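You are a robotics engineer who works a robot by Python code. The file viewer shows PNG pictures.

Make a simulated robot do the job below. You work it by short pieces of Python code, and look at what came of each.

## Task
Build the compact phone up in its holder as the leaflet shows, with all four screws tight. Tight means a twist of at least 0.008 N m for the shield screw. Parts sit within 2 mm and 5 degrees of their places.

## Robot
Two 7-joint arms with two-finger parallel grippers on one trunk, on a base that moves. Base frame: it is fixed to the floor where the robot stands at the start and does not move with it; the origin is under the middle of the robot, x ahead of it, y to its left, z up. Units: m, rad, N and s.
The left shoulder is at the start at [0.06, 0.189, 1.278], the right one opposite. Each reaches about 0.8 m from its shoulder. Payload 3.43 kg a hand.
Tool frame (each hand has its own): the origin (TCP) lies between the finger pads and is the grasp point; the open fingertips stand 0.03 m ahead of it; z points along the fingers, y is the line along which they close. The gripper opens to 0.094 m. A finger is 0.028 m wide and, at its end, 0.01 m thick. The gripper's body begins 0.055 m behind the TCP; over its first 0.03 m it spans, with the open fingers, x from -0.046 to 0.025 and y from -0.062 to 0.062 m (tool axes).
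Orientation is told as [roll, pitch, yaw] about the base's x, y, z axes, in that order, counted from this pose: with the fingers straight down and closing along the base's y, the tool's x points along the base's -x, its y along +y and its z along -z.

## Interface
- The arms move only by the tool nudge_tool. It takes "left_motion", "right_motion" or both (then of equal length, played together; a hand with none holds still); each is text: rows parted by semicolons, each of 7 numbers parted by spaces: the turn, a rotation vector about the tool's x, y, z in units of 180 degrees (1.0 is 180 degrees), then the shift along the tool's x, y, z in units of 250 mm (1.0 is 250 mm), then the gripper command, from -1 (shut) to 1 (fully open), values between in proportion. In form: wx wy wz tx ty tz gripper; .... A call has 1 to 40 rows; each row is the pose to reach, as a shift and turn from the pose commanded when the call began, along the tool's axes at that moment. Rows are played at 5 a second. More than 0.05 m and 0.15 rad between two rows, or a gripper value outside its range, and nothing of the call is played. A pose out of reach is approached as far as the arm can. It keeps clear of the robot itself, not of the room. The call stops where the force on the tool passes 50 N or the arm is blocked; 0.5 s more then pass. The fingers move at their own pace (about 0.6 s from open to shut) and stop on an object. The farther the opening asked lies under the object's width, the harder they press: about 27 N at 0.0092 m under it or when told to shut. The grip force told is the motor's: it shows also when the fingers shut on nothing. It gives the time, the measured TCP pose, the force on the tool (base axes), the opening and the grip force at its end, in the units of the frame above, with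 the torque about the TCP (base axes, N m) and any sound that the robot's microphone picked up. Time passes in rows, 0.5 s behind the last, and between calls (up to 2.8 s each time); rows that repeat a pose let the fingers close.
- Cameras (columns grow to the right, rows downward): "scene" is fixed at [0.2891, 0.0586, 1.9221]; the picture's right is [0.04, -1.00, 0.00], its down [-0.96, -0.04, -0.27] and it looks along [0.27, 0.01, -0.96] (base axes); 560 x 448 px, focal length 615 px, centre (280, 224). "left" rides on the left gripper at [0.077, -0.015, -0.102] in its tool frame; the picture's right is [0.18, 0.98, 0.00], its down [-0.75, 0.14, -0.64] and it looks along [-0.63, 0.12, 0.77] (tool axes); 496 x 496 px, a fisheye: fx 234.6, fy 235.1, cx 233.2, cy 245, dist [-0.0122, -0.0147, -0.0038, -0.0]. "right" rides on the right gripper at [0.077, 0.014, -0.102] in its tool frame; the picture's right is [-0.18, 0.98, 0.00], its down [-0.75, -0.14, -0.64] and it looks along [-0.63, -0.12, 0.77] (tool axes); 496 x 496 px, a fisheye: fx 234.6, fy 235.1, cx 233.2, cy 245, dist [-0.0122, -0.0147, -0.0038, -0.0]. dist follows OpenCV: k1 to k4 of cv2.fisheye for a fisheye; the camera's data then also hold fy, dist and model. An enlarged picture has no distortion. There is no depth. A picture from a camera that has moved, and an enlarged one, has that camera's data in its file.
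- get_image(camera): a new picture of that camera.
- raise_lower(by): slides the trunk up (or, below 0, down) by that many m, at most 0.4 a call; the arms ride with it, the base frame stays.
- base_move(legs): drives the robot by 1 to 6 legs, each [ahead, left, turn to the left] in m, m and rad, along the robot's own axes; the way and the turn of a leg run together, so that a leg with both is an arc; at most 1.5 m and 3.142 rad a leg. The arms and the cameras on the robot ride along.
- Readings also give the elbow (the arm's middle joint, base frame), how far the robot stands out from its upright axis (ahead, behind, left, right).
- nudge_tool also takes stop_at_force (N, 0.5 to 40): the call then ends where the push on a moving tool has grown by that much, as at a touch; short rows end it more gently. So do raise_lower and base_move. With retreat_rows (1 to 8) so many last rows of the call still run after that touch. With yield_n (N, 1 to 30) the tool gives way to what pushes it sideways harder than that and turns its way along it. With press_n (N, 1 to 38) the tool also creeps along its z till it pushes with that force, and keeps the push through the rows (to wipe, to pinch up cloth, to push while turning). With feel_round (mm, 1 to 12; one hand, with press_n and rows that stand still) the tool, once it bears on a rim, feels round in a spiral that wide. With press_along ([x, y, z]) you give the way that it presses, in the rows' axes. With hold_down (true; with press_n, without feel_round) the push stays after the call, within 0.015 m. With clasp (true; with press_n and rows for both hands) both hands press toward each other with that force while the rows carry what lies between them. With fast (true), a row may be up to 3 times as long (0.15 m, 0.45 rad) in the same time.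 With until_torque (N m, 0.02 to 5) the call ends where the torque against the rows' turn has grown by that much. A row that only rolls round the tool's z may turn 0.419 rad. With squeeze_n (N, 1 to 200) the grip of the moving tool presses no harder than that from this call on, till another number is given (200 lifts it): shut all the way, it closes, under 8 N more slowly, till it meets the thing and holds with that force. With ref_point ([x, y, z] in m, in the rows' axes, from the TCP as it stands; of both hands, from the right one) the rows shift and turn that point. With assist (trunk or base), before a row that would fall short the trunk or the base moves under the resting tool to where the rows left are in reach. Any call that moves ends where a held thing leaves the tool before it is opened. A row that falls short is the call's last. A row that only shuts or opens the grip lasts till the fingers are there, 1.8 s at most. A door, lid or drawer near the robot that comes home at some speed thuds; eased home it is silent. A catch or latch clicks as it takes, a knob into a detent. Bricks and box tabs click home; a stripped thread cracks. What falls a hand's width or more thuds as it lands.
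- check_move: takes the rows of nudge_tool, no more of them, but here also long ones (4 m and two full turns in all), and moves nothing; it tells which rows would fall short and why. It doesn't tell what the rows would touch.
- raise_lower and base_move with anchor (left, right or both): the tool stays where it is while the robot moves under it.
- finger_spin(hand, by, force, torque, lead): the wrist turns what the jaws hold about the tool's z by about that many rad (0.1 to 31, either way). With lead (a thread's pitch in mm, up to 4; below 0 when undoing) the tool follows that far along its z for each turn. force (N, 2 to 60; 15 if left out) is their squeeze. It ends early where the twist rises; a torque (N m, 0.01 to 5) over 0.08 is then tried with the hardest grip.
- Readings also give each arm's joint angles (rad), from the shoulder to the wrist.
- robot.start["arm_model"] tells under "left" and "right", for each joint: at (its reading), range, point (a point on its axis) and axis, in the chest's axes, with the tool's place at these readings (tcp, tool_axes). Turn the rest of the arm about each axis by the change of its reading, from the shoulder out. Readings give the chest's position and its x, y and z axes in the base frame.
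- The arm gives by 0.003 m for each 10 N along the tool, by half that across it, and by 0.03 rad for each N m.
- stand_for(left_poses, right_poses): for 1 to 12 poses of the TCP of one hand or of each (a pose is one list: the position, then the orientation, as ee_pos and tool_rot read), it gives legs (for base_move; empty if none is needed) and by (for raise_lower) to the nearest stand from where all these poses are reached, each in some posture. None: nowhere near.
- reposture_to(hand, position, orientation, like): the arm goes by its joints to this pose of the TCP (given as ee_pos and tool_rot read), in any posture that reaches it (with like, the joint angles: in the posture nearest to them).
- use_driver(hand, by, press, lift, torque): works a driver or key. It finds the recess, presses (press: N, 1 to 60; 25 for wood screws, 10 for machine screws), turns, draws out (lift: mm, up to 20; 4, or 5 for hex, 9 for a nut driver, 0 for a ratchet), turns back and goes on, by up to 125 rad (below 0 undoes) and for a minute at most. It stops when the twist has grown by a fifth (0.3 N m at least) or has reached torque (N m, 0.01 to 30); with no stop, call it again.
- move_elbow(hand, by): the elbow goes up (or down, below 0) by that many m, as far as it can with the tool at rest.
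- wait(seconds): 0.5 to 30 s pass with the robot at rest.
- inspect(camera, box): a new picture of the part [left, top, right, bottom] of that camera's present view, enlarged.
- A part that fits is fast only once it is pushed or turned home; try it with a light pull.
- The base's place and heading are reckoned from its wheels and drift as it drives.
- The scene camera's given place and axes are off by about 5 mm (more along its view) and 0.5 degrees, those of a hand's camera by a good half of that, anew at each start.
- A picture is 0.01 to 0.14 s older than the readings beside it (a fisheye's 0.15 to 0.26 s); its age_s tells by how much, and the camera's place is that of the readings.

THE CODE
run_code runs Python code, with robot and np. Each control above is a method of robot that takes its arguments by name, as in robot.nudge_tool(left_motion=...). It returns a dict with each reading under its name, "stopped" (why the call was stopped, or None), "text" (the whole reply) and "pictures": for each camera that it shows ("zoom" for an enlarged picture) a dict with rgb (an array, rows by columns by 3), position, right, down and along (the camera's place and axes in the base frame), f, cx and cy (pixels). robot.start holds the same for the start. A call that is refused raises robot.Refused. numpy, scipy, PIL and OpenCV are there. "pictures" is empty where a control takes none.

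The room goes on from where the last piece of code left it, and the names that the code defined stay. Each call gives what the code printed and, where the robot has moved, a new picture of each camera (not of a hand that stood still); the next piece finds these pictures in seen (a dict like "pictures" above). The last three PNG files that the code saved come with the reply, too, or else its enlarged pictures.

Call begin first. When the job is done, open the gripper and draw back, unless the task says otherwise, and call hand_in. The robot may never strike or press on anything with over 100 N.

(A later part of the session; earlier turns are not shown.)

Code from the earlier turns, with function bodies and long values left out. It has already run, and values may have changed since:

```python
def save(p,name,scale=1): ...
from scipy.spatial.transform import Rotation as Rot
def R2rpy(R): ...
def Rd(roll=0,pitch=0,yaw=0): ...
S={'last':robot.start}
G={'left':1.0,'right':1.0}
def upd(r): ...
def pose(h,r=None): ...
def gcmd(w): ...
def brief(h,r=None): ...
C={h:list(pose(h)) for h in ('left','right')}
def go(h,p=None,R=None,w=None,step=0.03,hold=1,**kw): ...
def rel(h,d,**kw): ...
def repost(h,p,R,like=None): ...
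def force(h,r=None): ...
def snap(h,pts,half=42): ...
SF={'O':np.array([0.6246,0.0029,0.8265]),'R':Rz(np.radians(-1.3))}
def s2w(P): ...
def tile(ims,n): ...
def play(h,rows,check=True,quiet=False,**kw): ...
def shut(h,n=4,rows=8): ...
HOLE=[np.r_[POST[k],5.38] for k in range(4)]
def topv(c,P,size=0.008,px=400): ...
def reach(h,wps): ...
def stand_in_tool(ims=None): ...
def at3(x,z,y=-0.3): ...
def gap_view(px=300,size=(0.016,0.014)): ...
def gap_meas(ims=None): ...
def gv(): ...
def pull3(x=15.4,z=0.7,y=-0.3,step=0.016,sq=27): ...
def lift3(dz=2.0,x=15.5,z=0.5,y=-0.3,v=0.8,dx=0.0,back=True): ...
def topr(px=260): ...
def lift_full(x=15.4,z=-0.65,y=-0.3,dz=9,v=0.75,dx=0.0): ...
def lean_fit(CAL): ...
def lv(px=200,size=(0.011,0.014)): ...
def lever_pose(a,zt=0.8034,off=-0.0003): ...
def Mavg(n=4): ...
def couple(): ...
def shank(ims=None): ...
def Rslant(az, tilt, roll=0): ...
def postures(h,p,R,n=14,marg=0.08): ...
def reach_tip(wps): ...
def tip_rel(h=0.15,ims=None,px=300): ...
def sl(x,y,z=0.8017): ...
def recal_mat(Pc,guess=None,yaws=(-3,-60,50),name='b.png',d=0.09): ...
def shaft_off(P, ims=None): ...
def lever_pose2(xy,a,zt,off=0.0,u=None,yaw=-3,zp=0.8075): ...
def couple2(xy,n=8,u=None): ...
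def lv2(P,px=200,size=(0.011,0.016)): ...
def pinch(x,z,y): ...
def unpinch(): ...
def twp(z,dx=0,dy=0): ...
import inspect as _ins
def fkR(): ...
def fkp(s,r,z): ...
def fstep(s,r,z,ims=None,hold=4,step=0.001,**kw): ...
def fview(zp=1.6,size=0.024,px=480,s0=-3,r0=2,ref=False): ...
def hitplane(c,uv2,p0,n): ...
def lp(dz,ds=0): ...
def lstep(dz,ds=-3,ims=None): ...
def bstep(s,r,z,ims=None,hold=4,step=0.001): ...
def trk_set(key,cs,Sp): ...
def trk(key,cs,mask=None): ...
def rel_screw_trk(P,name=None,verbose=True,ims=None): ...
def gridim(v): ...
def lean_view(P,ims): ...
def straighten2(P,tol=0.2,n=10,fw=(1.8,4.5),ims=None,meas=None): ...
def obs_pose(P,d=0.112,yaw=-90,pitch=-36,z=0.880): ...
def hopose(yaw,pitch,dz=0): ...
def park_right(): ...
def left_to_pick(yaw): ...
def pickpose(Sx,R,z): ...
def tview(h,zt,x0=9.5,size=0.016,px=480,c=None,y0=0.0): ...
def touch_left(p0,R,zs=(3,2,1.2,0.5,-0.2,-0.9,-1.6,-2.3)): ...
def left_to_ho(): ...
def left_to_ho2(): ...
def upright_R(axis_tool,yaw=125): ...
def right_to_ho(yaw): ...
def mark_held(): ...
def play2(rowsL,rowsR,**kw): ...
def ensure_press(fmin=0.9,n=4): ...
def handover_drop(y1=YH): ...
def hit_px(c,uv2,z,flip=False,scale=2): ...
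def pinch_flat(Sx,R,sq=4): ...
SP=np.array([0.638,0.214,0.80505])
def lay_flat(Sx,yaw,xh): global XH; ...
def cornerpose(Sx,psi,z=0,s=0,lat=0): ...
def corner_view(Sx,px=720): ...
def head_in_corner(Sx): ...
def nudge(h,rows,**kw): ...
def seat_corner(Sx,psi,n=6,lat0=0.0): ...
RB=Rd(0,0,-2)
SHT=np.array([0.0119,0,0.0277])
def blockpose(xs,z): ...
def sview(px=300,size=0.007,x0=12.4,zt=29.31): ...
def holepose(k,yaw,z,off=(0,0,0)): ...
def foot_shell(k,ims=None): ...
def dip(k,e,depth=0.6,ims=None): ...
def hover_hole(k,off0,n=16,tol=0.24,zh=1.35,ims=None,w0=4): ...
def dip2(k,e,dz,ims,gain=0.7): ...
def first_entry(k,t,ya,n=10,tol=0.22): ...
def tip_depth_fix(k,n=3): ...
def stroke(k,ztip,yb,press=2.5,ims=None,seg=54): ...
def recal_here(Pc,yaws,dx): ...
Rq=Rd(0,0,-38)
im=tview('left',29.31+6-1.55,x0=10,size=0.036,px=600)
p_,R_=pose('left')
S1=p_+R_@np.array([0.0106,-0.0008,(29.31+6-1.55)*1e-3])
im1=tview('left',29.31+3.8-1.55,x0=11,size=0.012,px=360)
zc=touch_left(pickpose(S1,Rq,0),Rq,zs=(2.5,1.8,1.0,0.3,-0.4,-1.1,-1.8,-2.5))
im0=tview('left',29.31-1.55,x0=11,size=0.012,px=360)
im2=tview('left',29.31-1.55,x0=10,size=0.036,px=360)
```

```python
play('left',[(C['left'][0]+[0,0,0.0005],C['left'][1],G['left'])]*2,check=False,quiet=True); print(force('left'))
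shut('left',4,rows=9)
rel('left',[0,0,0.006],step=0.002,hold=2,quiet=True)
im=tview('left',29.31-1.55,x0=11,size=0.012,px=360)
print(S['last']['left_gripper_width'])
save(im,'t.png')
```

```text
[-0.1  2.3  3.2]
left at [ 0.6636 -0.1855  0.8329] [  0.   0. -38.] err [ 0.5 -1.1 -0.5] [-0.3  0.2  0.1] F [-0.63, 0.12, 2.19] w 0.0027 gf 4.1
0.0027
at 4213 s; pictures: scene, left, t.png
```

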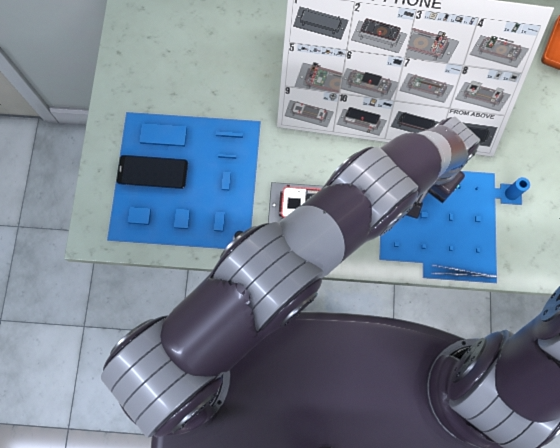

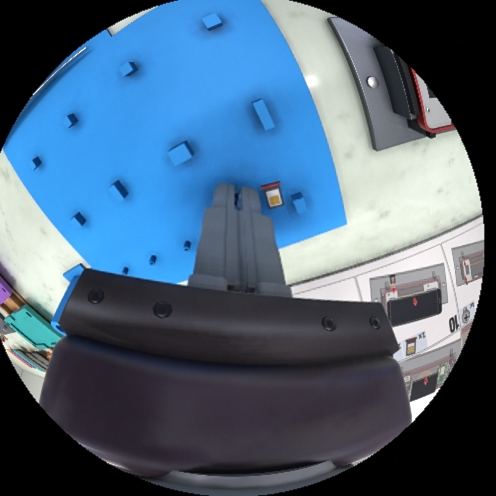

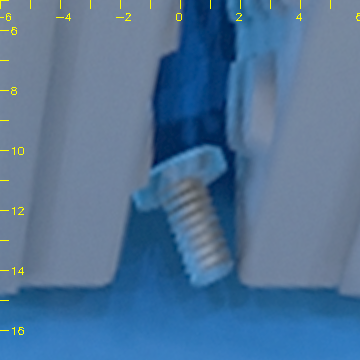

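```python
for yw in (-160,-165):
    print(yw, postures('left',pickpose(SP,Rd(0,0,yw),0),Rd(0,0,yw)))
go('left',np.r_[C['left'][0][:2],0.885],hold=0,quiet=True)
go('left',np.array([0.64,0.03,0.90]),Rd(0,0,-80),hold=0,quiet=True)
go('left',np.array([0.635,0.2,0.885]),Rd(0,0,-130),hold=2,quiet=True)
print(S['last']['left_joint angles'],S['last']['left_gripper_width'])
im=tview('left',29.31-1.55,x0=11,size=0.012,px=360)
save(im,'t.png')
```

```text
-160 [array([ 0.0665,  1.1384,  0.0648,  1.9904,  0.0003, -0.051 , -2.8593]), array([ 0.0664,  0.942 ,  0.4357,  1.7651, -2.2646,  0.    , -0.5943]), array([ 0.0664,  0.9421,  0.4354,  1.7652, -1.7201, -0.    , -1.1387]), array([ 0.0665,  0.9412,  0.4372,  1.7642,  2.7823, -0.0002,  0.6419]), array([ 0.0666,  0.9419,  0.4359,  1.7649,  1.7045, -0.0001,  1.7196])]
-165 [array([ 0.0692,  0.9398,  0.4396,  1.7634, -2.3118,  0.    , -0.6371]), array([ 0.0695,  0.9398,  0.4396,  1.7633,  1.4429, -0.0001,  1.8911]), array([ 0.0693,  0.9389,  0.4413,  1.7624,  2.7823, -0.0003,  0.5518]), array([ 0.0693,  0.9291,  0.4595,  1.75  , -0.027 ,  0.004 , -2.922 ]), array([ 0.0692,  0.9401,  0.439 ,  1.7636, -1.0135, -0.    , -1.9354]), array([ 0.0694,  0.9401,  0.439 ,  1.7636,  0.8848, -0.0001,  2.4492]), array([ 0.0694,  0.9394,  0.4402,  1.763 ,  2.0774, -0.0001,  1.2567]), array([ 0.0693,  0.9399,  0.4394,  1.7636, -2.7823,  0.0001, -0.1666])]
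[0.035, 0.616, 0.719, 1.644, -0.026, 0.164, -2.272] 0.0027
at 4218 s; pictures: scene, left, t.png
```

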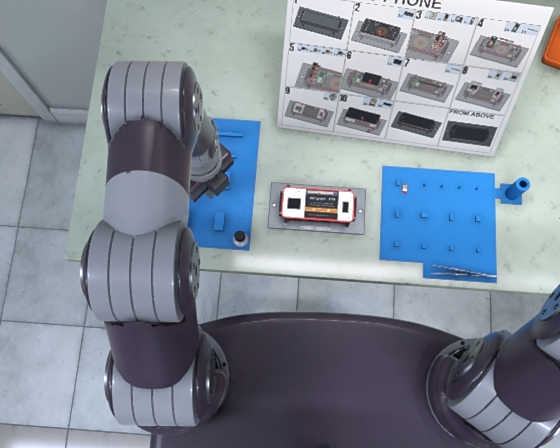

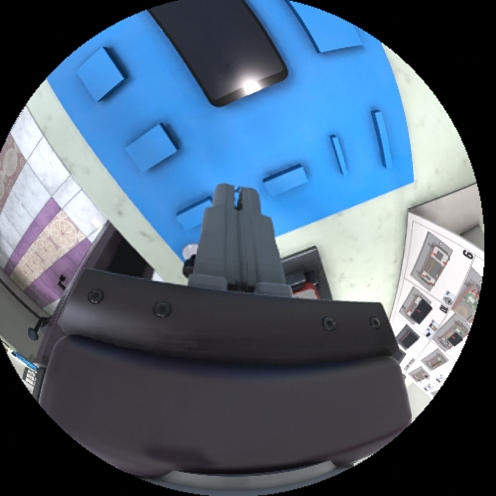

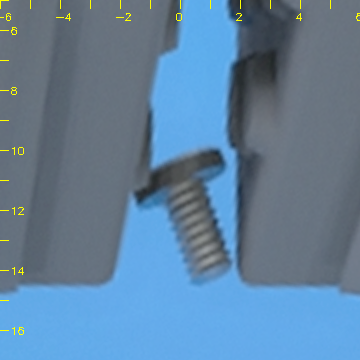

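```python
im,c_=lay_flat(SP,-160,0.0108)
print(S['last']['left_joint angles'])
tv=topv(c_,SP,size=0.012,px=360)
save(tile([im,tv],2),'t.png')
```

```text
[0.066, 0.756, 0.756, 1.557, -0.026, 0.07, -2.831]
1.8 [0.18 0.26 0.36] [-0.01, 0.01, 0.01]
1.0 [ 0.34  0.   -0.13] [-0.02, 0.02, 0.04]
0.3 [0.03 0.3  0.28] [-0.01, 0.0, 0.02]
-0.4 [ 0.13 -0.16  0.03] [0.01, 0.02, -0.01]
-1.1 [ 0.01 -0.41  1.87] [-0.05, 0.02, 0.01]
left at [0.6279 0.2103 0.8317] [   0.    0. -160.] err [-1.8  0.8  1. ] [ 0.1 -0.1  0.1] F [-0.29, 0.14, 2.31] w 0.0137 gf 0.0
[0.066, 0.744, 0.752, 1.566, -0.026, 0.079, -2.829]
at 4229 s; pictures: scene, left, t.png
```

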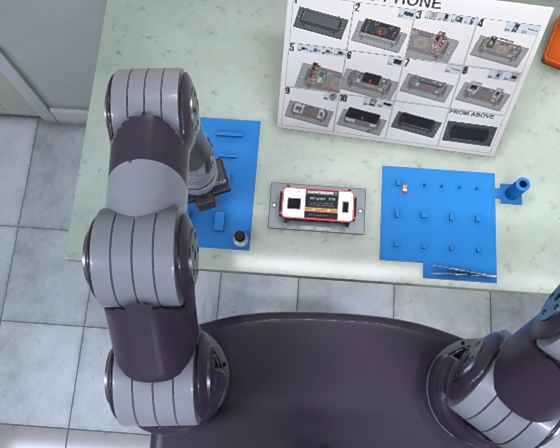

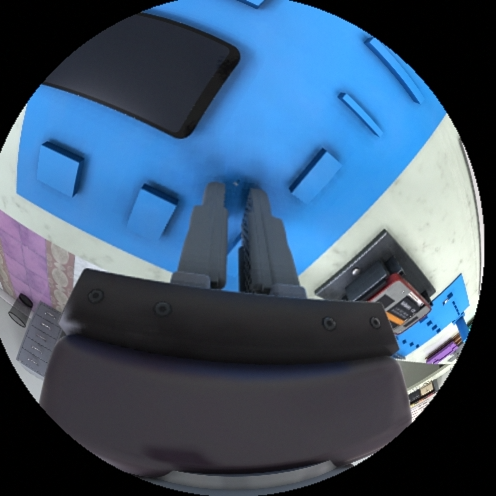

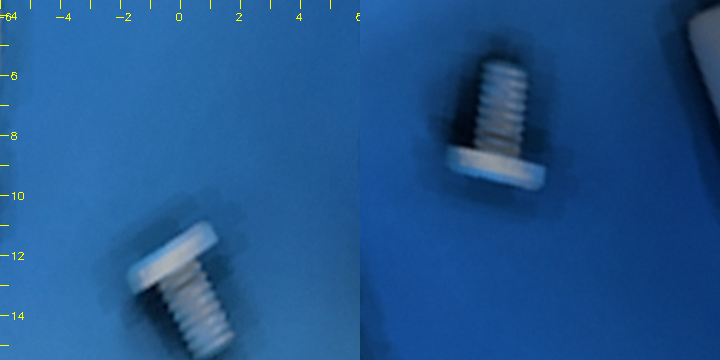

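```python
SH=np.array([0.6384,0.2155,0.80505]); PSI=-12
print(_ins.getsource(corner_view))
go('left',np.r_[C['left'][0][:2],0.88],hold=0,quiet=True)
go('left',np.array([0.635,0.215,0.885]),Rd(0,0,-80),hold=0,quiet=True)
go('left',np.array([0.635,0.215,0.885]),Rd(0,0,-5),hold=0,quiet=True); print(S['last']['left_joint angles'])
go('left',np.array([0.63,0.215,0.875]),Rd(0,-25,-5),hold=0,quiet=True); print(S['last']['left_joint angles'])
pc,Rc=cornerpose(SH,PSI,12)
go('left',pc,Rc,w=0.014,hold=2,quiet=True); print(S['last']['left_joint angles'])
pc,Rc=cornerpose(SH,PSI,5)
go('left',pc,Rc,hold=4,step=0.004,quiet=True); brief('left')
c_=snap('left',[SH],half=24)[0]
save(tile([topv(c_,SH,size=0.012,px=360),corner_view(SH)[0]],2),'t.png')
```

```text
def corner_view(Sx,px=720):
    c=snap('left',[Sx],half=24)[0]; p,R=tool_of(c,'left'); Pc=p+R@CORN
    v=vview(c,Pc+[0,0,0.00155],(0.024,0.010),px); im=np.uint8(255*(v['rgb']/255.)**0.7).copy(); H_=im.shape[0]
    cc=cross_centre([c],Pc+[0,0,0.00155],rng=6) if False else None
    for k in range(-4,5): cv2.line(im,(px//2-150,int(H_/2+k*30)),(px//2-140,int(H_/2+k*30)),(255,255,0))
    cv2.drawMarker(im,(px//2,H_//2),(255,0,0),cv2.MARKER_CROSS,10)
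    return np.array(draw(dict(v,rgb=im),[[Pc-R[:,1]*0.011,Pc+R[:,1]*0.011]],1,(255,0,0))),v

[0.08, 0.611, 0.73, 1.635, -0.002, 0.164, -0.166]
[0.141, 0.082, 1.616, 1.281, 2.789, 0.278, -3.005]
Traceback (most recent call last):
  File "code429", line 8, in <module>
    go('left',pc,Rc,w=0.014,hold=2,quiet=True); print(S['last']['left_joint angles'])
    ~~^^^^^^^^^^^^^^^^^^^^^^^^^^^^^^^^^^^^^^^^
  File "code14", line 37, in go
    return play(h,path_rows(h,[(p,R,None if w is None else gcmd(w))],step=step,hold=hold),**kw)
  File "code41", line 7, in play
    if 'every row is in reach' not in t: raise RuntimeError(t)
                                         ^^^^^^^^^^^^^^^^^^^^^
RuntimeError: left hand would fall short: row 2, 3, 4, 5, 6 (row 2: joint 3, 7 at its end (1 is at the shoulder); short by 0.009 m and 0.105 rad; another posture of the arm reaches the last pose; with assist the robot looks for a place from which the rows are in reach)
at 4239 s; pictures: scene, left
```

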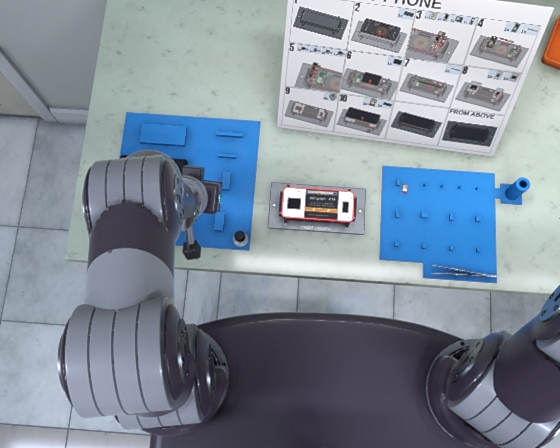

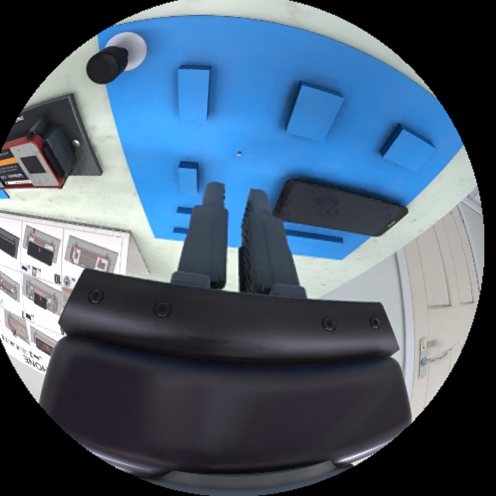

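```python
print(pose('left')[0], C['left'][0])
go('left',np.array([0.63,0.215,0.95]),Rd(0,-25,0),hold=0,quiet=True); print(S['last']['left_joint angles'])
print(postures('left',np.array([0.63,0.215,0.95]),Rd(0,-30,-5)))
repost('left',np.array([0.63,0.215,0.95]),Rd(0,-30,-5),like=[0.08,0.7,0.5,1.9,0,-0.4,-0.16])
```

```text
[0.6299 0.2148 0.8754] [0.63  0.215 0.875]
[0.113, -0.216, 1.515, 1.539, 2.796, 0.138, -2.906]
[array([ 0.1548,  0.2733,  0.9103,  1.996 , -0.2275, -0.5595, -0.0168]), array([ 0.1549, -0.2336,  1.5425,  1.5782,  2.6956,  0.2815, -2.9218])]
left t=4243.0 p [0.6296 0.2144 0.9481] rpy [  0.11 -29.97  -5.04] F [0.0, 0.9, -0.1] w 0.0138 gf 0.1 stopped None
[0.157, -0.222, 1.576, 1.539, -0.433, -0.291, 0.206]
at 4243 s; pictures: scene, left
```

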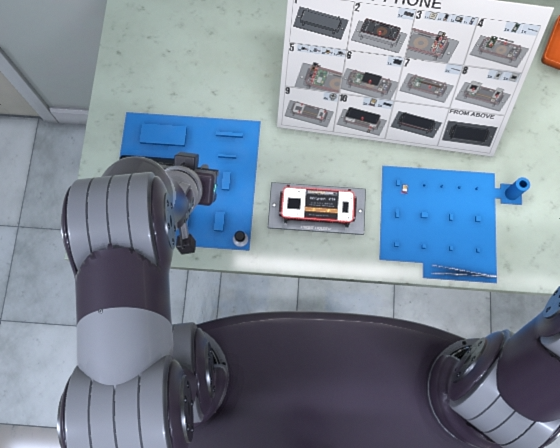

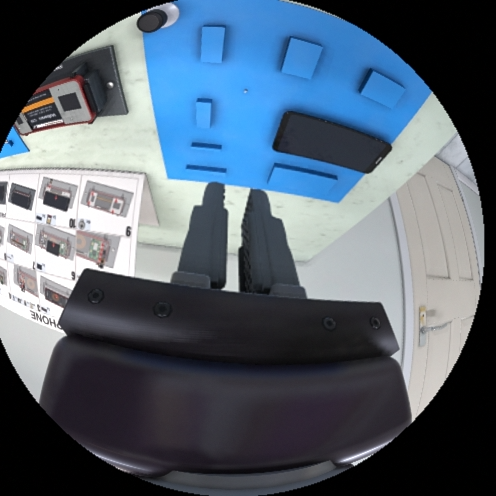

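```python
r=upd(robot.move_elbow(hand='left',by=-0.06)); print(r['text'][:300]); print(r['left_joint angles'])
print(pose('left')[0],C['left'][0])
pc,Rc=cornerpose(SH,PSI,40)
go('left',pc,Rc,w=0.014,hold=0,quiet=True); print(S['last']['left_joint angles'])
pc,Rc=cornerpose(SH,PSI,12)
go('left',pc,Rc,w=0.014,hold=2,step=0.012,quiet=True); print(S['last']['left_joint angles'])
pc,Rc=cornerpose(SH,PSI,5)
go('left',pc,Rc,hold=4,step=0.004,quiet=True); brief('left')
c_=snap('left',[SH],half=24)[0]
save(topv(c_,SH,size=0.012,px=360),'t.png'); save(corner_view(SH)[0],'t2.png')
```

```text
time: 4243.5
left_ee_pos: [0.6299, 0.2147, 0.9482]
left_tool_rot: [-0.002, -0.525, -0.085]
left_force: [-0.7, 0.4, 0.3]
left_wrist_torque: [-0.03, -0.02, 0.01]
left_gripper_width: 0.0138
left_gripper_force: 0.1
left_joint angles: [0.159, -0.218, 1.573, 1.541, -0.44, -0.293, 0.209]
left_elbow: [0.428
[0.159, -0.218, 1.573, 1.541, -0.44, -0.293, 0.209]
[0.6299 0.2147 0.9482] [0.63  0.215 0.95 ]
[0.323, 0.283, 1.597, 1.374, -0.482, -0.899, -0.072]
[0.319, 0.469, 1.527, 1.321, -0.457, -0.956, -0.106]
left t=4247.2 p [0.6273 0.2178 0.838 ] rpy [  0.   -45.78 -11.97] F [0.0, 0.0, 0.5] w 0.0138 gf 0.1 stopped None
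at 4247 s; pictures: scene, left, t.png, t2.png
```

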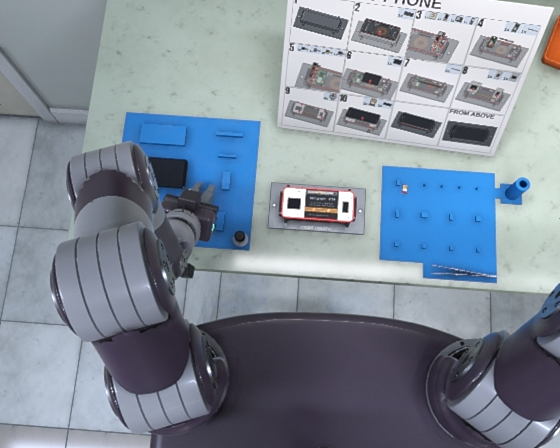

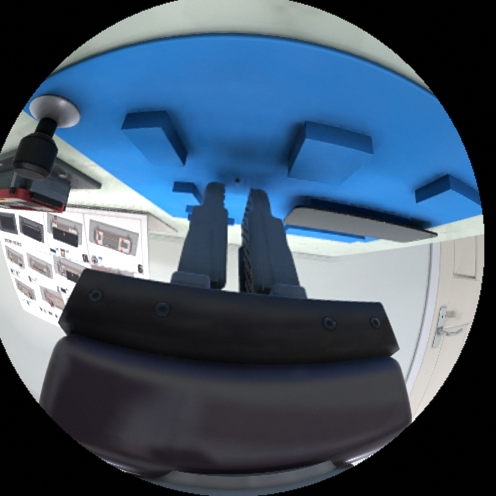

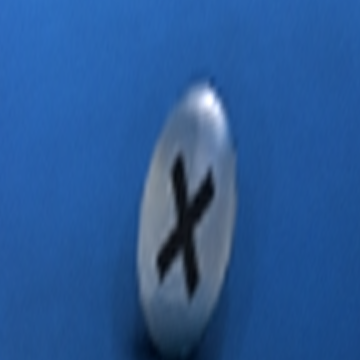

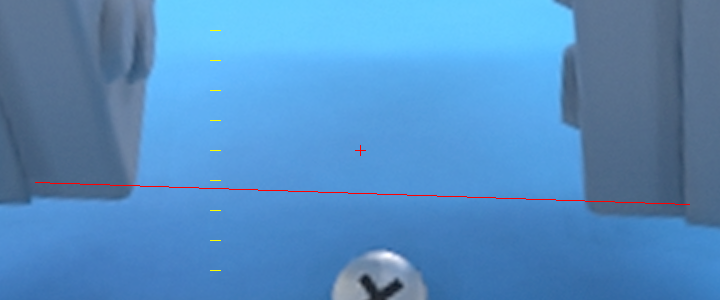

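```python
ok,im=seat_corner(SH,PSI)
print(ok, S['last']['left_joint angles']); save(im,'t.png')
```

```text
1.8 [0.19 0.11 0.32] [-0.01, 0.01, 0.0]
1.1 [ 0.05 -0.26  0.12] [0.0, -0.01, -0.01]
0.5 [-0.02 -0.02  0.15] [0.03, 0.02, -0.02]
-0.1 [0.33 0.94 1.01] [-0.02, -0.02, -0.01]
lat -0.25  dl 0.71 [0.33 0.94 1.01]
True [0.319, 0.581, 1.452, 1.323, -0.443, -0.993, -0.129]
at 4251 s; pictures: scene, left, t.png
```

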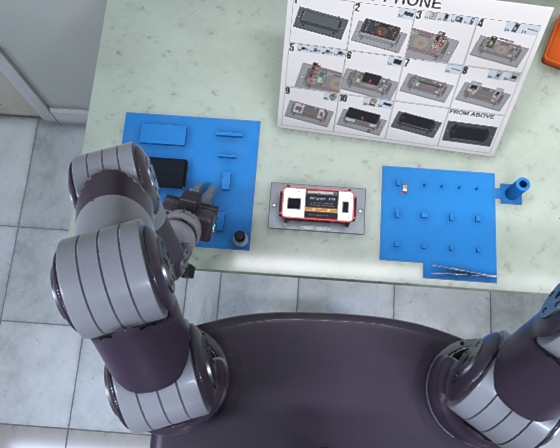

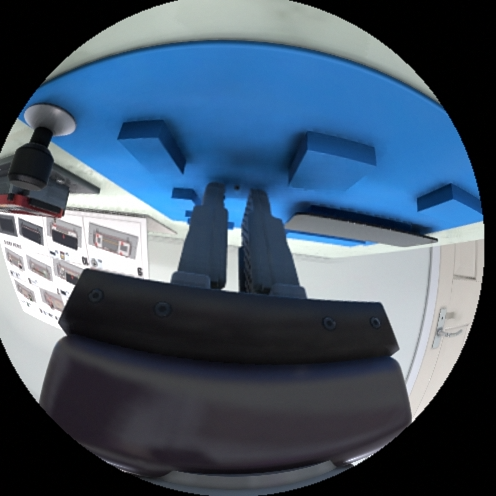

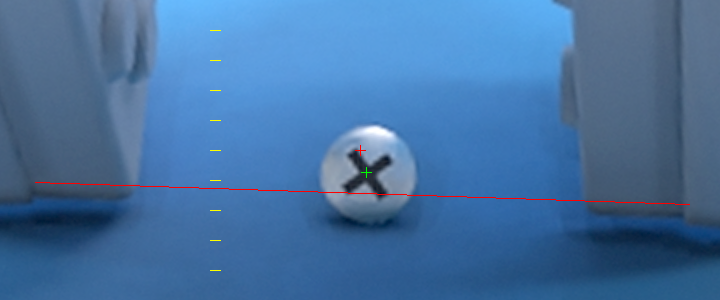

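```python
u_=np.array([np.cos(np.radians(PSI)),np.sin(np.radians(PSI)),0])
SH2=SH+u_*0.0003-Rc[:,1]*0.0002
for j_ in range(4):
    ok,im=seat_corner(SH2,PSI,n=3)
    lat_,dl_,_=head_in_corner(SH2)
    if ok and 0.47<dl_<0.66: break
print(ok,lat_,dl_)
save(im,'t.png')
```

```text
1.8 [-0.08  0.   -0.18] [0.02, -0.03, 0.06]
1.1 [-0.06  0.06 -0.08] [-0.03, -0.01, -0.02]
0.5 [0.35 0.3  0.16] [0.04, 0.0, 0.0]
-0.1 [ 0.69 -1.21  2.83] [-0.04, -0.04, 0.01]
lat -0.48  dl 0.45 [ 0.69 -1.21  2.83]
1.8 [-0.1  -0.16 -0.08] [-0.02, -0.03, 0.01]
1.1 [-0.16 -0.06  0.06] [0.01, -0.03, 0.02]
0.5 [-0.3  -0.1  -0.06] [0.05, -0.02, -0.03]
-0.1 [ 0.1  -1.06  2.22] [-0.01, -0.07, -0.02]
lat 0.30  dl 0.51 [ 0.1  -1.06  2.22]
True 0.3005916501363951 0.5067007196520297
at 4260 s; pictures: scene, t.png
```

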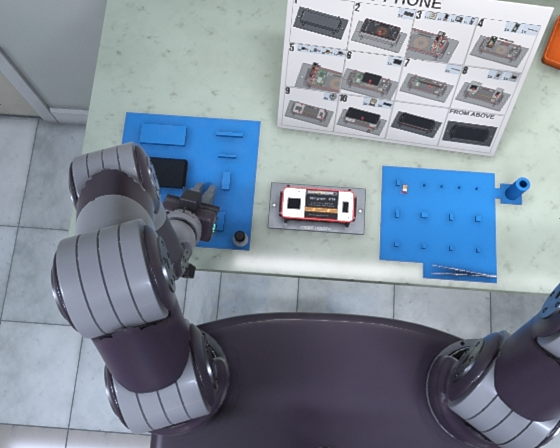

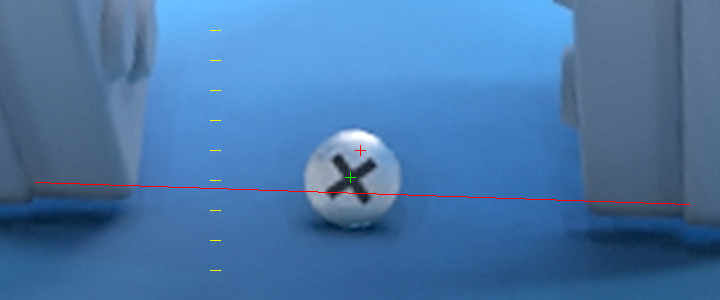

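```python
play('left',[(C['left'][0],C['left'][1],gcmd(0.0095))]*3,check=False,quiet=True); shut('left',4,rows=9)
i0=corner_view(SH2)[0]
rel('left',[0,0,0.006],step=0.002,hold=2,quiet=True)
i1=corner_view(SH2+[0,0,0.006])[0]
print(S['last']['left_gripper_width'])
save(np.vstack([i0,i1]),'t.png'); save(sview(size=0.008,x0=13,px=360),'t2.png')
```

```text
left at [0.6267 0.2173 0.8333] [  0. -46. -12.] err [0.8 1.7 0.4] [ 0.1 -0.   0.2] F [-0.25, 0.12, 2.95] w 0.0027 gf 4.3
0.0027
at 4264 s; pictures: scene, left, t.png, t2.png
```

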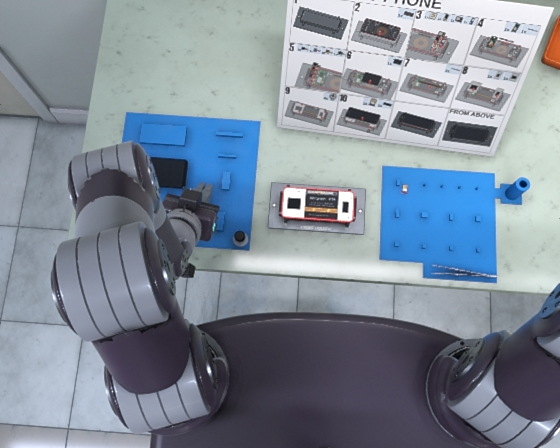

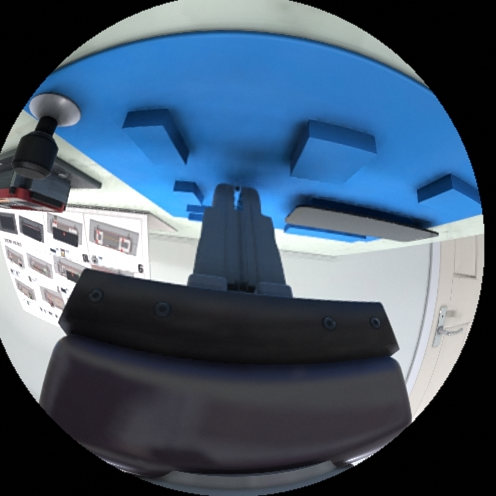

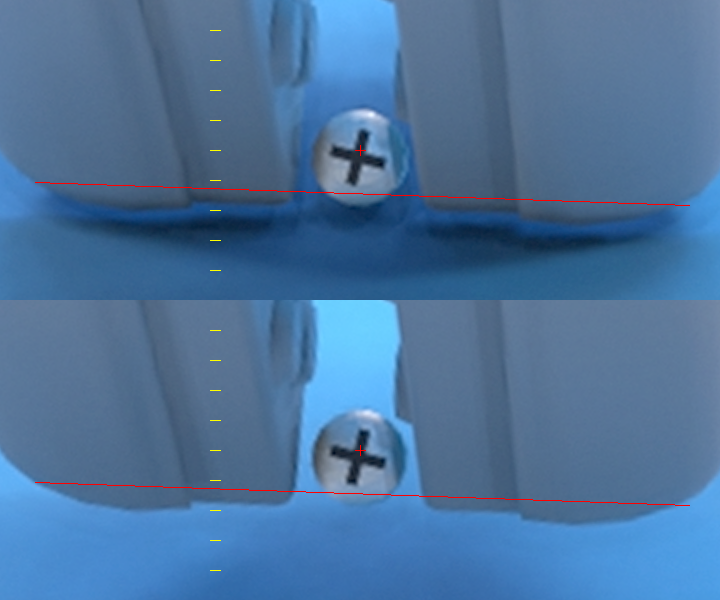

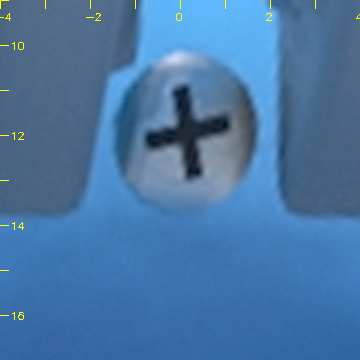

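```python
print(R2rpy(RB))
rel('left',[0,0,0.03],step=0.01,hold=0,quiet=True)
go('left',blockpose(0.5675,30)+[0.02,0.005,0],Rd(0,-30,-2),hold=0,quiet=True); print(S['last']['left_joint angles'])
go('left',blockpose(0.5675,25),Rd(0,-12,-2),hold=0,quiet=True); print(S['last']['left_joint angles'])
go('left',blockpose(0.5675,20),RB,hold=0,quiet=True); print(S['last']['left_joint angles'])
go('left',blockpose(0.5675,4),RB,hold=4,step=0.008,quiet=True); print(S['last']['left_joint angles']); brief('left')
save(tile([sview(size=0.008,x0=13,px=360),tview('left',29.31+4,x0=5,size=0.04,px=360)],2),'t2.png')
```

```text
[ 0.      0.     -0.0349]
[0.017, 0.3, 1.353, 1.644, -0.042, -0.674, -0.01]
[-0.009, 0.337, 1.196, 1.658, -0.033, -0.262, 0.009]
[-0.019, 0.471, 1.031, 1.607, -0.052, 0.031, 0.038]
[-0.017, 0.497, 1.079, 1.538, -0.021, 0.024, 0.005]
left t=4270.0 p [0.58   0.183  0.8454] rpy [ 0.17 -0.06 -1.95] F [-0.5, 0.7, -0.3] w 0.0027 gf 4.9 stopped None
at 4270 s; pictures: scene, left, t2.png
```

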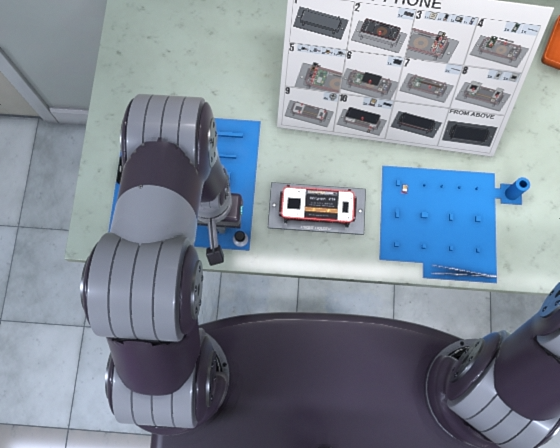

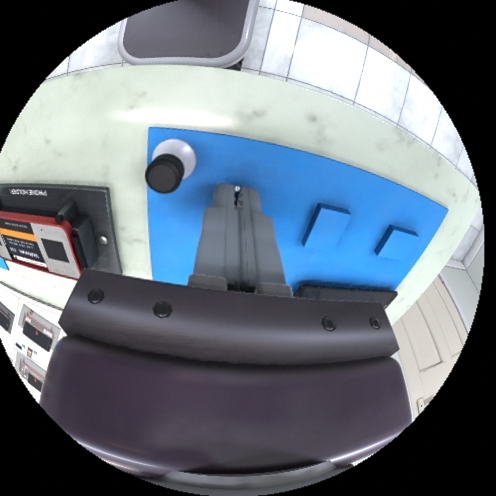

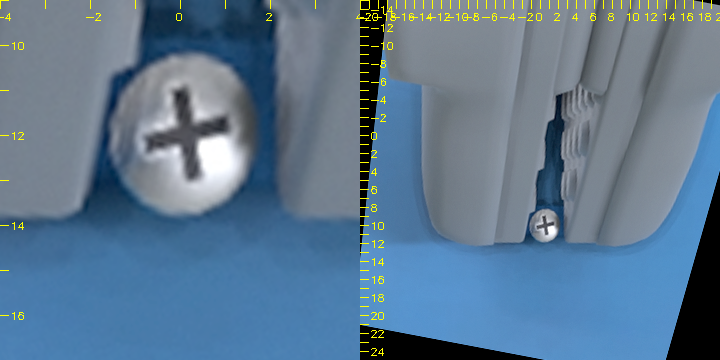

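```python
zb=touch_left(blockpose(0.5675,0),RB); print('zb',zb)
ims=[sview(size=0.008,x0=13,px=240)]
xs=0.5675
def bstep(xs,z):
    play('left',[(blockpose(xs,z),RB,-1.0)]*4,check=False,quiet=True); p_,R_=pose('left'); q_=p_+R_@np.array([SHT[0],0,0.02931])
    print('xs %.4f'%xs,'act',(q_*1e3-[0,184.2,811.5]).round(2),force('left'),S['last']['left_gripper_width']); return sview(size=0.008,x0=13,px=240)
for xs in (0.5675,0.5685,0.5693,0.5700,0.5705):
    ims.append(bstep(xs,zb+0.35))
save(tile(ims,3),'t.png')
```

```text
3 [-0.25 -0.08 -0.4 ] [0.0, 0.01, 0.04]
2 [-0.03  0.05  0.06] [0.01, 0.02, 0.0]
1.2 [-0.06  0.07 -0.21] [0.03, 0.01, -0.01]
0.5 [-0.13  0.15  0.1 ] [0.03, -0.04, -0.02]
-0.2 [-0.1   0.13  0.4 ] [0.02, -0.04, 0.02]
-0.9 [ 0.36 -0.49  1.58] [-0.05, 0.0, 0.03]
zb -0.33571428571428563
xs 0.5675 act [567.91   0.39   0.49] [-0.04  0.21 -0.02] 0.0027
xs 0.5685 act [568.04  -0.91   0.28] [0.21 0.65 0.72] 0.0027
xs 0.5693 act [569.34  -0.61   0.28] [ 0.04 -0.02  0.07] 0.0027
xs 0.5700 act [569.51  -1.71   0.39] [-0.24  0.61  0.87] 0.0027
xs 0.5705 act [571.14  -0.91   0.78] [-0.48 -0.1   0.18] 0.0027
at 4280 s; pictures: scene, left, t.png
```

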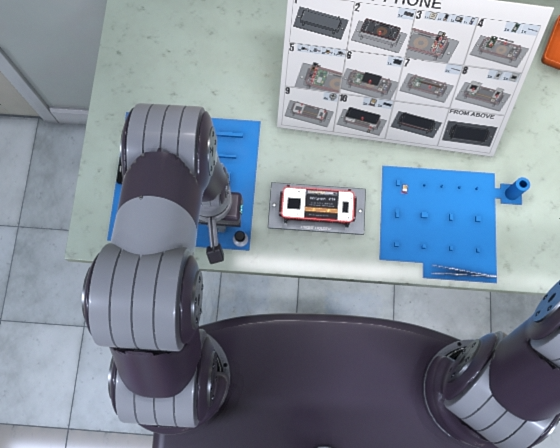

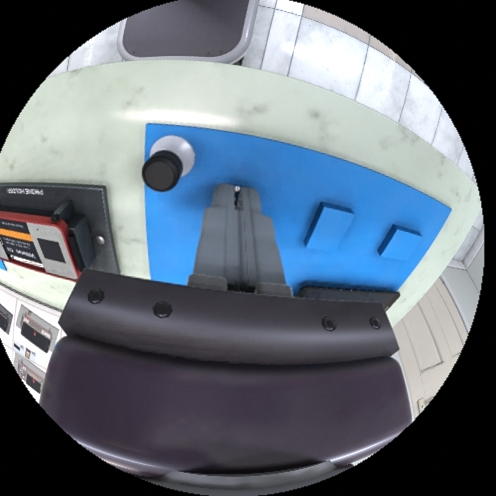

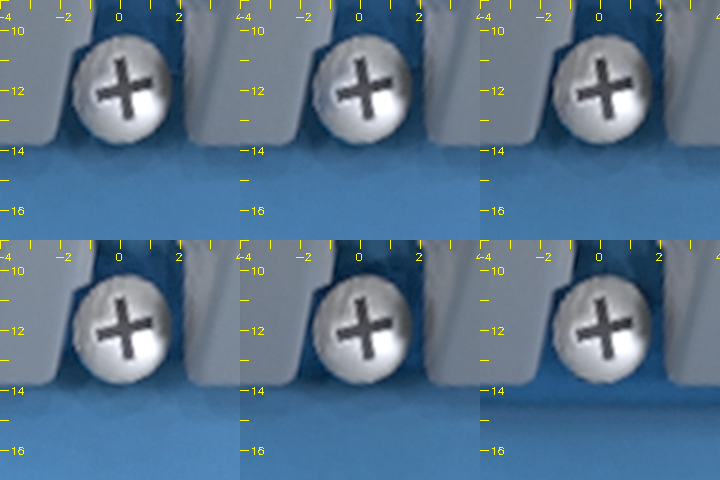

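```python
play('left',[(blockpose(0.5705,1.5),RB,-1.0),(blockpose(0.5672,1.5),RB,-1.0),(blockpose(0.5672,1.0),RB,-1.0)],check=False,quiet=True)
ims=[]
for xs in (0.5672,0.5680,0.5688,0.5694,0.5700,0.5705):
    ims.append(bstep(xs,zb-0.55))
save(tile(ims,3),'t.png')
```

```text
xs 0.5672 act [565.61  -0.21   0.29] [-0.4   0.13  2.4 ] 0.0027
xs 0.5680 act [567.71   0.13   0.19] [-1.08  0.35  2.48] 0.0027
xs 0.5688 act [567.41  -0.11  -0.41] [-0.97  0.68  2.46] 0.0027
xs 0.5694 act [568.91  -0.37  -0.31] [-1.5   0.77  2.16] 0.0027
xs 0.5700 act [569.01  -0.27  -0.31] [-0.41 -0.5   1.75] 0.0027
xs 0.5705 act [571.01   0.23   1.09] [-0.59 -0.71  1.98] 0.0027
at 4286 s; pictures: scene, t.png
```

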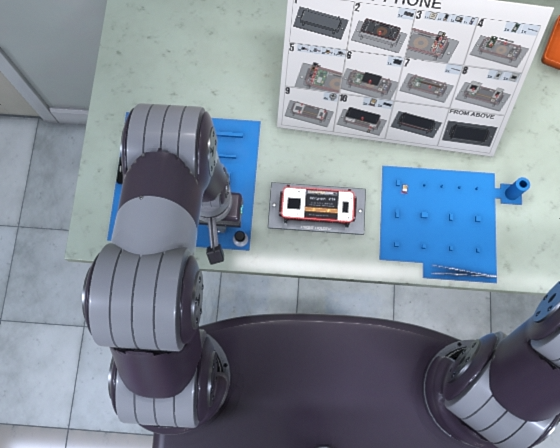

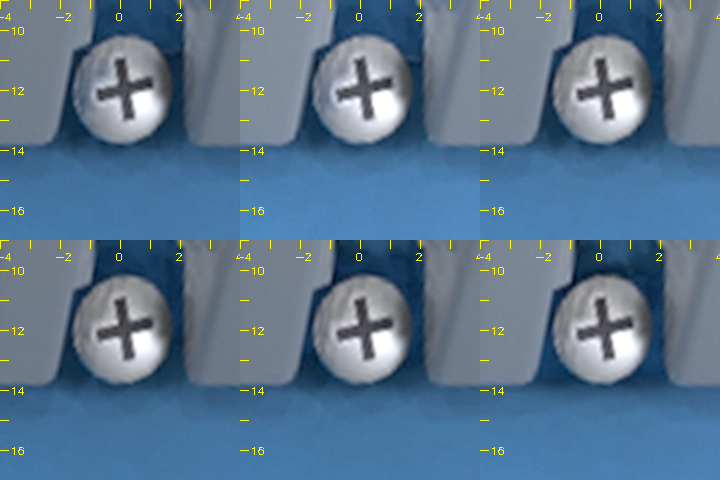

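```python
ims=[]
for xs in (0.5709,0.5713,0.5717):
    ims.append(bstep(xs,zb-0.2))
save(tile(ims,3),'t.png')
```

```text
xs 0.5709 act [570.71  -0.91   1.29] [-0.73  0.75  2.18] 0.0027
xs 0.5713 act [571.21  -0.87   1.29] [-0.99 -0.78  2.13] 0.0027
xs 0.5717 act [571.21  -0.87   1.29] [-1.18 -0.65  2.12] 0.0027
at 4289 s; pictures: scene, t.png
```

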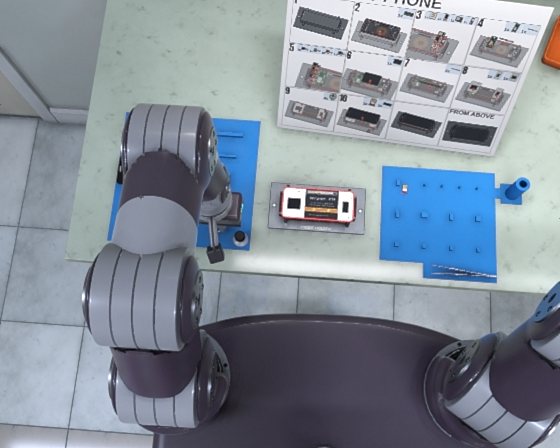

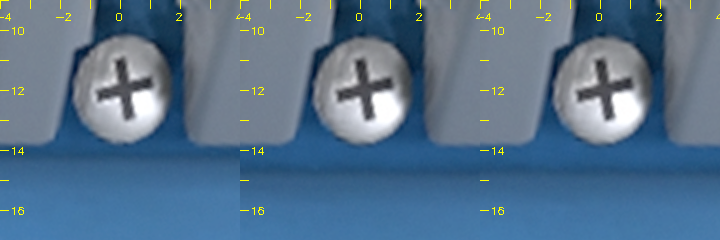

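```python
ims=[]
for xs in (0.5721,0.5725):
    ims.append(bstep(xs,zb-0.2))
save(tile(ims,3),'t.png')
```

```text
xs 0.5721 act [571.41  -1.67   1.29] [-0.37 -0.65  1.95] 0.0027
xs 0.5725 act [571.41  -1.67   1.29] [-0.96 -0.49  1.43] 0.0027
at 4291 s; pictures: scene, t.png
```

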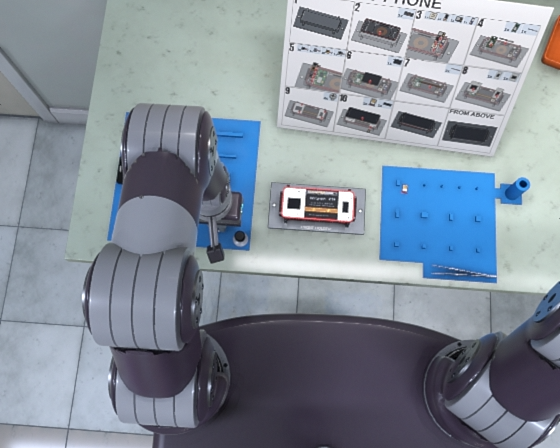

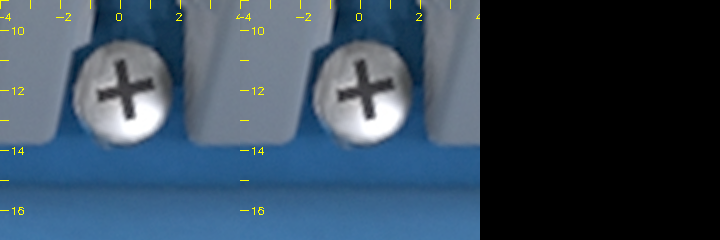

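```python
ims=[]
for xs in (0.5729,0.5733):
    ims.append(bstep(xs,zb-0.2))
save(tile(ims,3),'t.png'); save(sview(size=0.008,x0=13,px=480),'t2.png')
```

```text
xs 0.5729 act [571.91  -1.47   1.29] [-1.51 -0.47  2.07] 0.0027
xs 0.5733 act [573.61  -0.67   0.09] [-1.25 -0.98  2.57] 0.0027
at 4292 s; pictures: scene, t.png, t2.png
```

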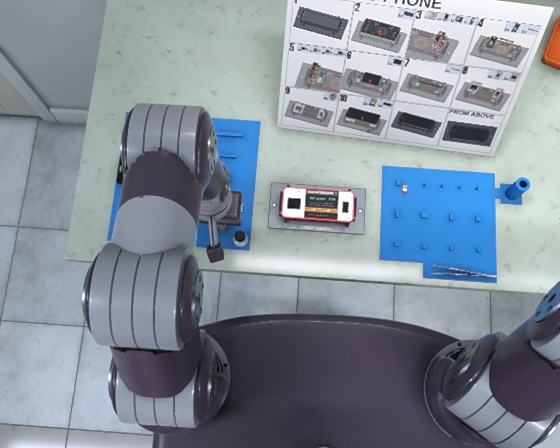

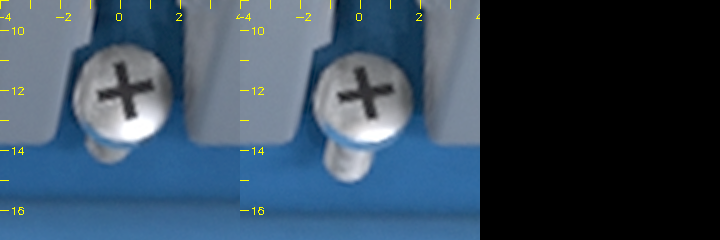

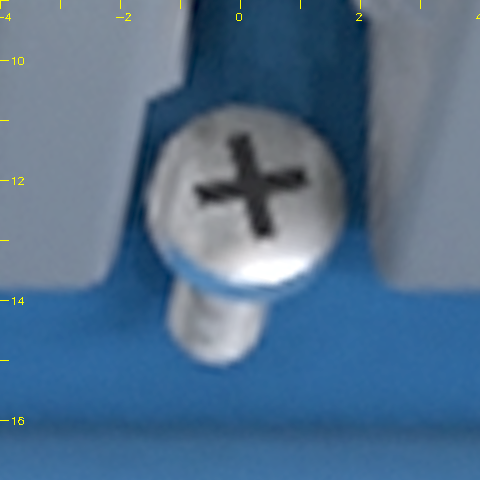

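```python
play('left',[(blockpose(0.5722,zb+0.1),RB,-1.0),(blockpose(0.5710,zb+0.8),RB,-1.0),(blockpose(0.5700,3),RB,-1.0),(blockpose(0.5700,8),RB,-1.0)]+[(blockpose(0.5700,14),RB,-1.0)]*2,check=False,quiet=True)
i0=sview(size=0.008,x0=13,px=360)
FT=np.array([13.75,-0.24,30.45])*1e-3; YP=[0]
ph,Rh_=holepose(1,0,40)
go('left',np.r_[C['left'][0][:2],0.90],hold=0,quiet=True)
go('left',ph,Rh_,hold=0,quiet=True); print(S['last']['left_joint angles'])
ph,Rh_=holepose(1,0,10)
go('left',ph,Rh_,hold=4,step=0.01,quiet=True); print(S['last']['left_joint angles'])
ims=[]; print(foot_shell(1,ims)); print(SF['O'],np.degrees(Rot.from_matrix(SF['R']).as_rotvec()))
save(tile([i0,sview(size=0.008,x0=13,px=360),ims[0]],3),'t.png')
```

```text
[-0.436, 0.408, 0.932, 1.464, -0.002, 0.333, 0.414]
[-0.438, 0.504, 0.948, 1.403, -0.003, 0.284, 0.415]
(array([0.2439, 0.0702, 9.6101]), array([ 0.1574,  0.0376, -0.0007]))
[0.6244 0.0036 0.8264] [ 0.   0.  -1.6]
at 4298 s; pictures: scene, left, t.png
```

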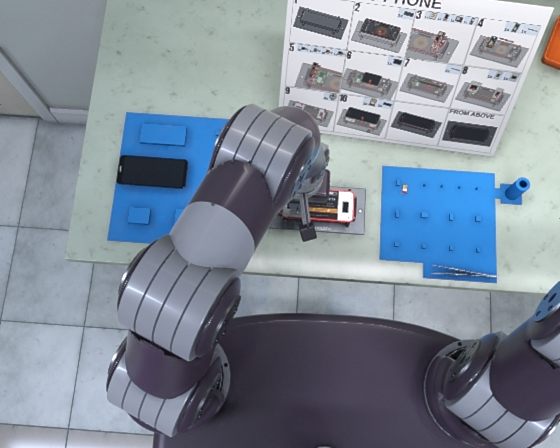

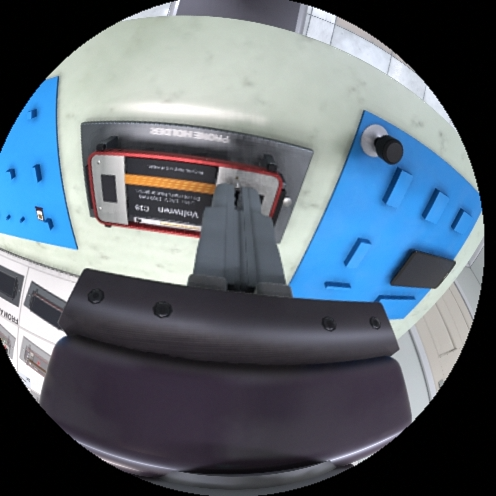

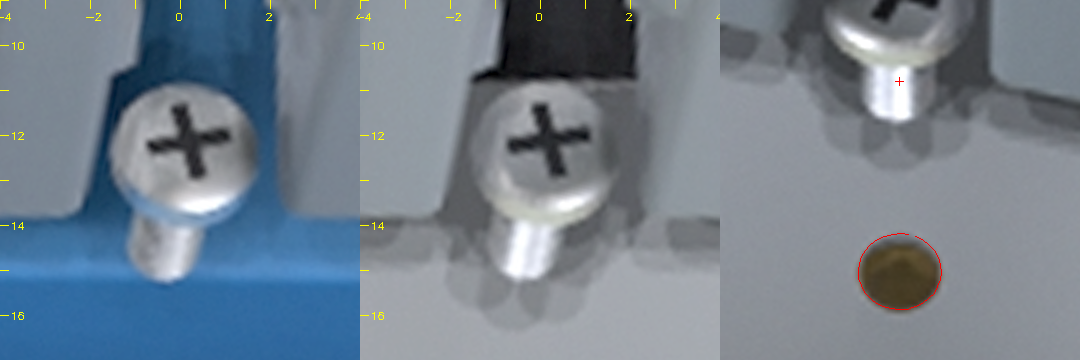

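```python
FT=np.array([13.9,-0.24,30.45])*1e-3; PTL=[-7.0]
def holepose(k,yaw,z,off=(0,0,0)):
    R=SF['R']@Rd(0,PTL[0],yaw); return s2w(HOLE[k]+np.array(off)+[0,0,z])-R@FT,R
ph,Rh_=holepose(1,0,8)
go('left',ph,Rh_,hold=3,step=0.01,quiet=True); print(S['last']['left_joint angles'])
offs=[]
for z_ in (5,4,3):
    ph,Rh_=holepose(1,0,z_); play('left',[(ph+[0,0,0.001],Rh_,-1.0)]+[(ph,Rh_,-1.0)]*4,quiet=True); e,_=foot_shell(1); print(e.round(2)); offs.append(np.array([0,0,z_])-e)
ims=[]
ok,e1,off1=hover_hole(1,np.mean(offs,0),zh=1.35,tol=0.2,ims=ims,w0=3)
print(ok,e1,off1)
save(tile(ims+[sview(size=0.008,x0=13,px=360)],2),'t.png')
```

```text
[-0.473, 0.387, 1.101, 1.396, -0.347, 0.157, 0.789]
[ 0.33 -0.59  4.81]
[ 0.13 -0.47  4.06]
[ 0.01 -0.32  2.89]
0 [ 0.29 -0.22  1.8 ] [0.15 0.01 0.06]
1 [-0.05 -0.03  1.4 ] [ 0.22  0.13 -0.24]
True [-0.051  -0.0268  1.399 ] [-0.2181  0.5178 -0.045 ]
at 4305 s; pictures: scene, left, t.png
```

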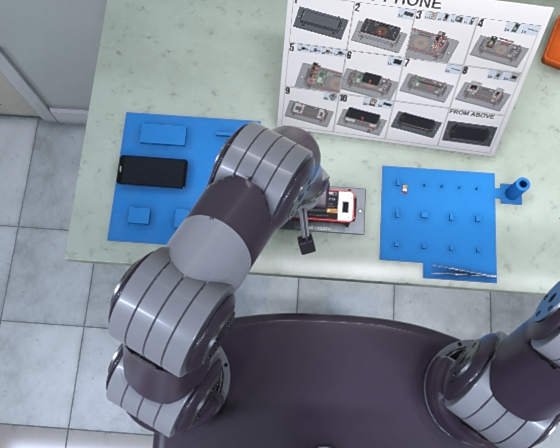

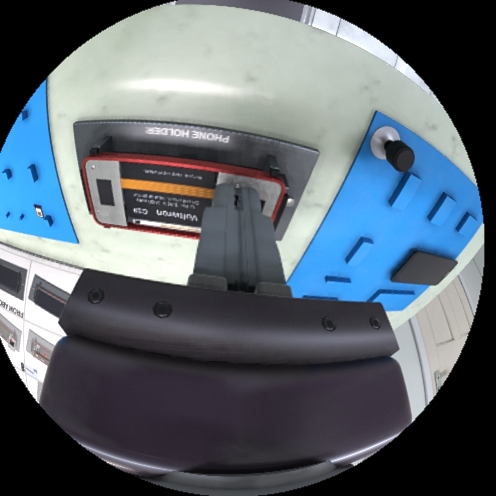

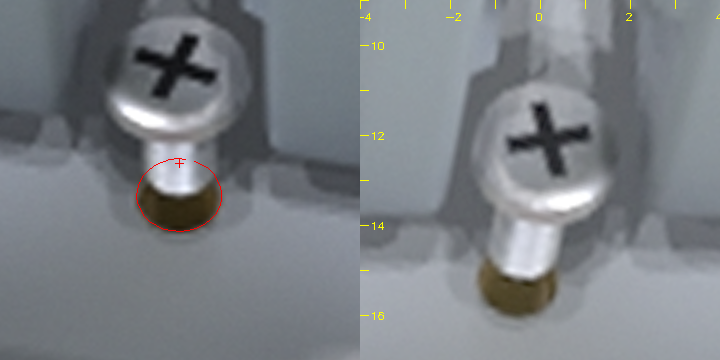

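```python
ims=[]
e2=dip(1,e1,depth=0.5,ims=ims)
save(tile(ims+[sview(size=0.008,x0=13,px=360)],2),'t.png')
```

```text
dip [-0.39 -0.2  -0.61] [ 0.3  -0.36  0.14]
at 4307 s; pictures: scene, t.png
```

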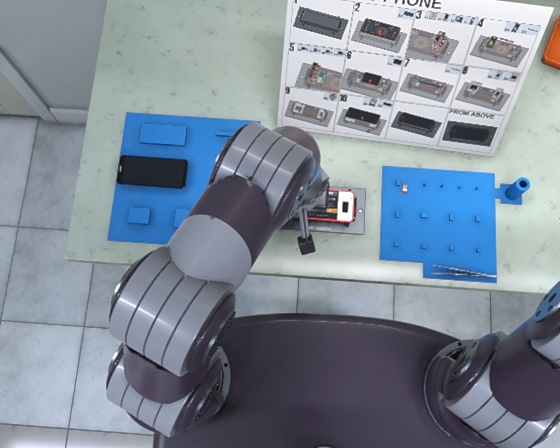

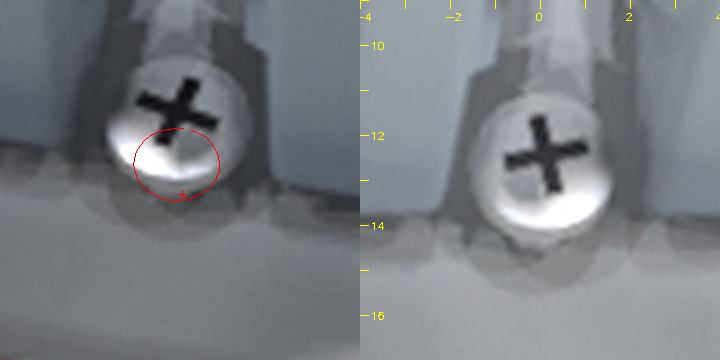

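```python
ims=[]
e3=dip2(1,e2+[-0.2,0,0],0.3,ims,gain=0.8)
save(tile(ims+[sview(size=0.008,x0=13,px=360)],2),'t.png')
```

```text
dip [ 0.05 -0.19 -1.04] [-0.92 -0.78  0.59] 0.0027
at 4309 s; pictures: scene, t.png
```

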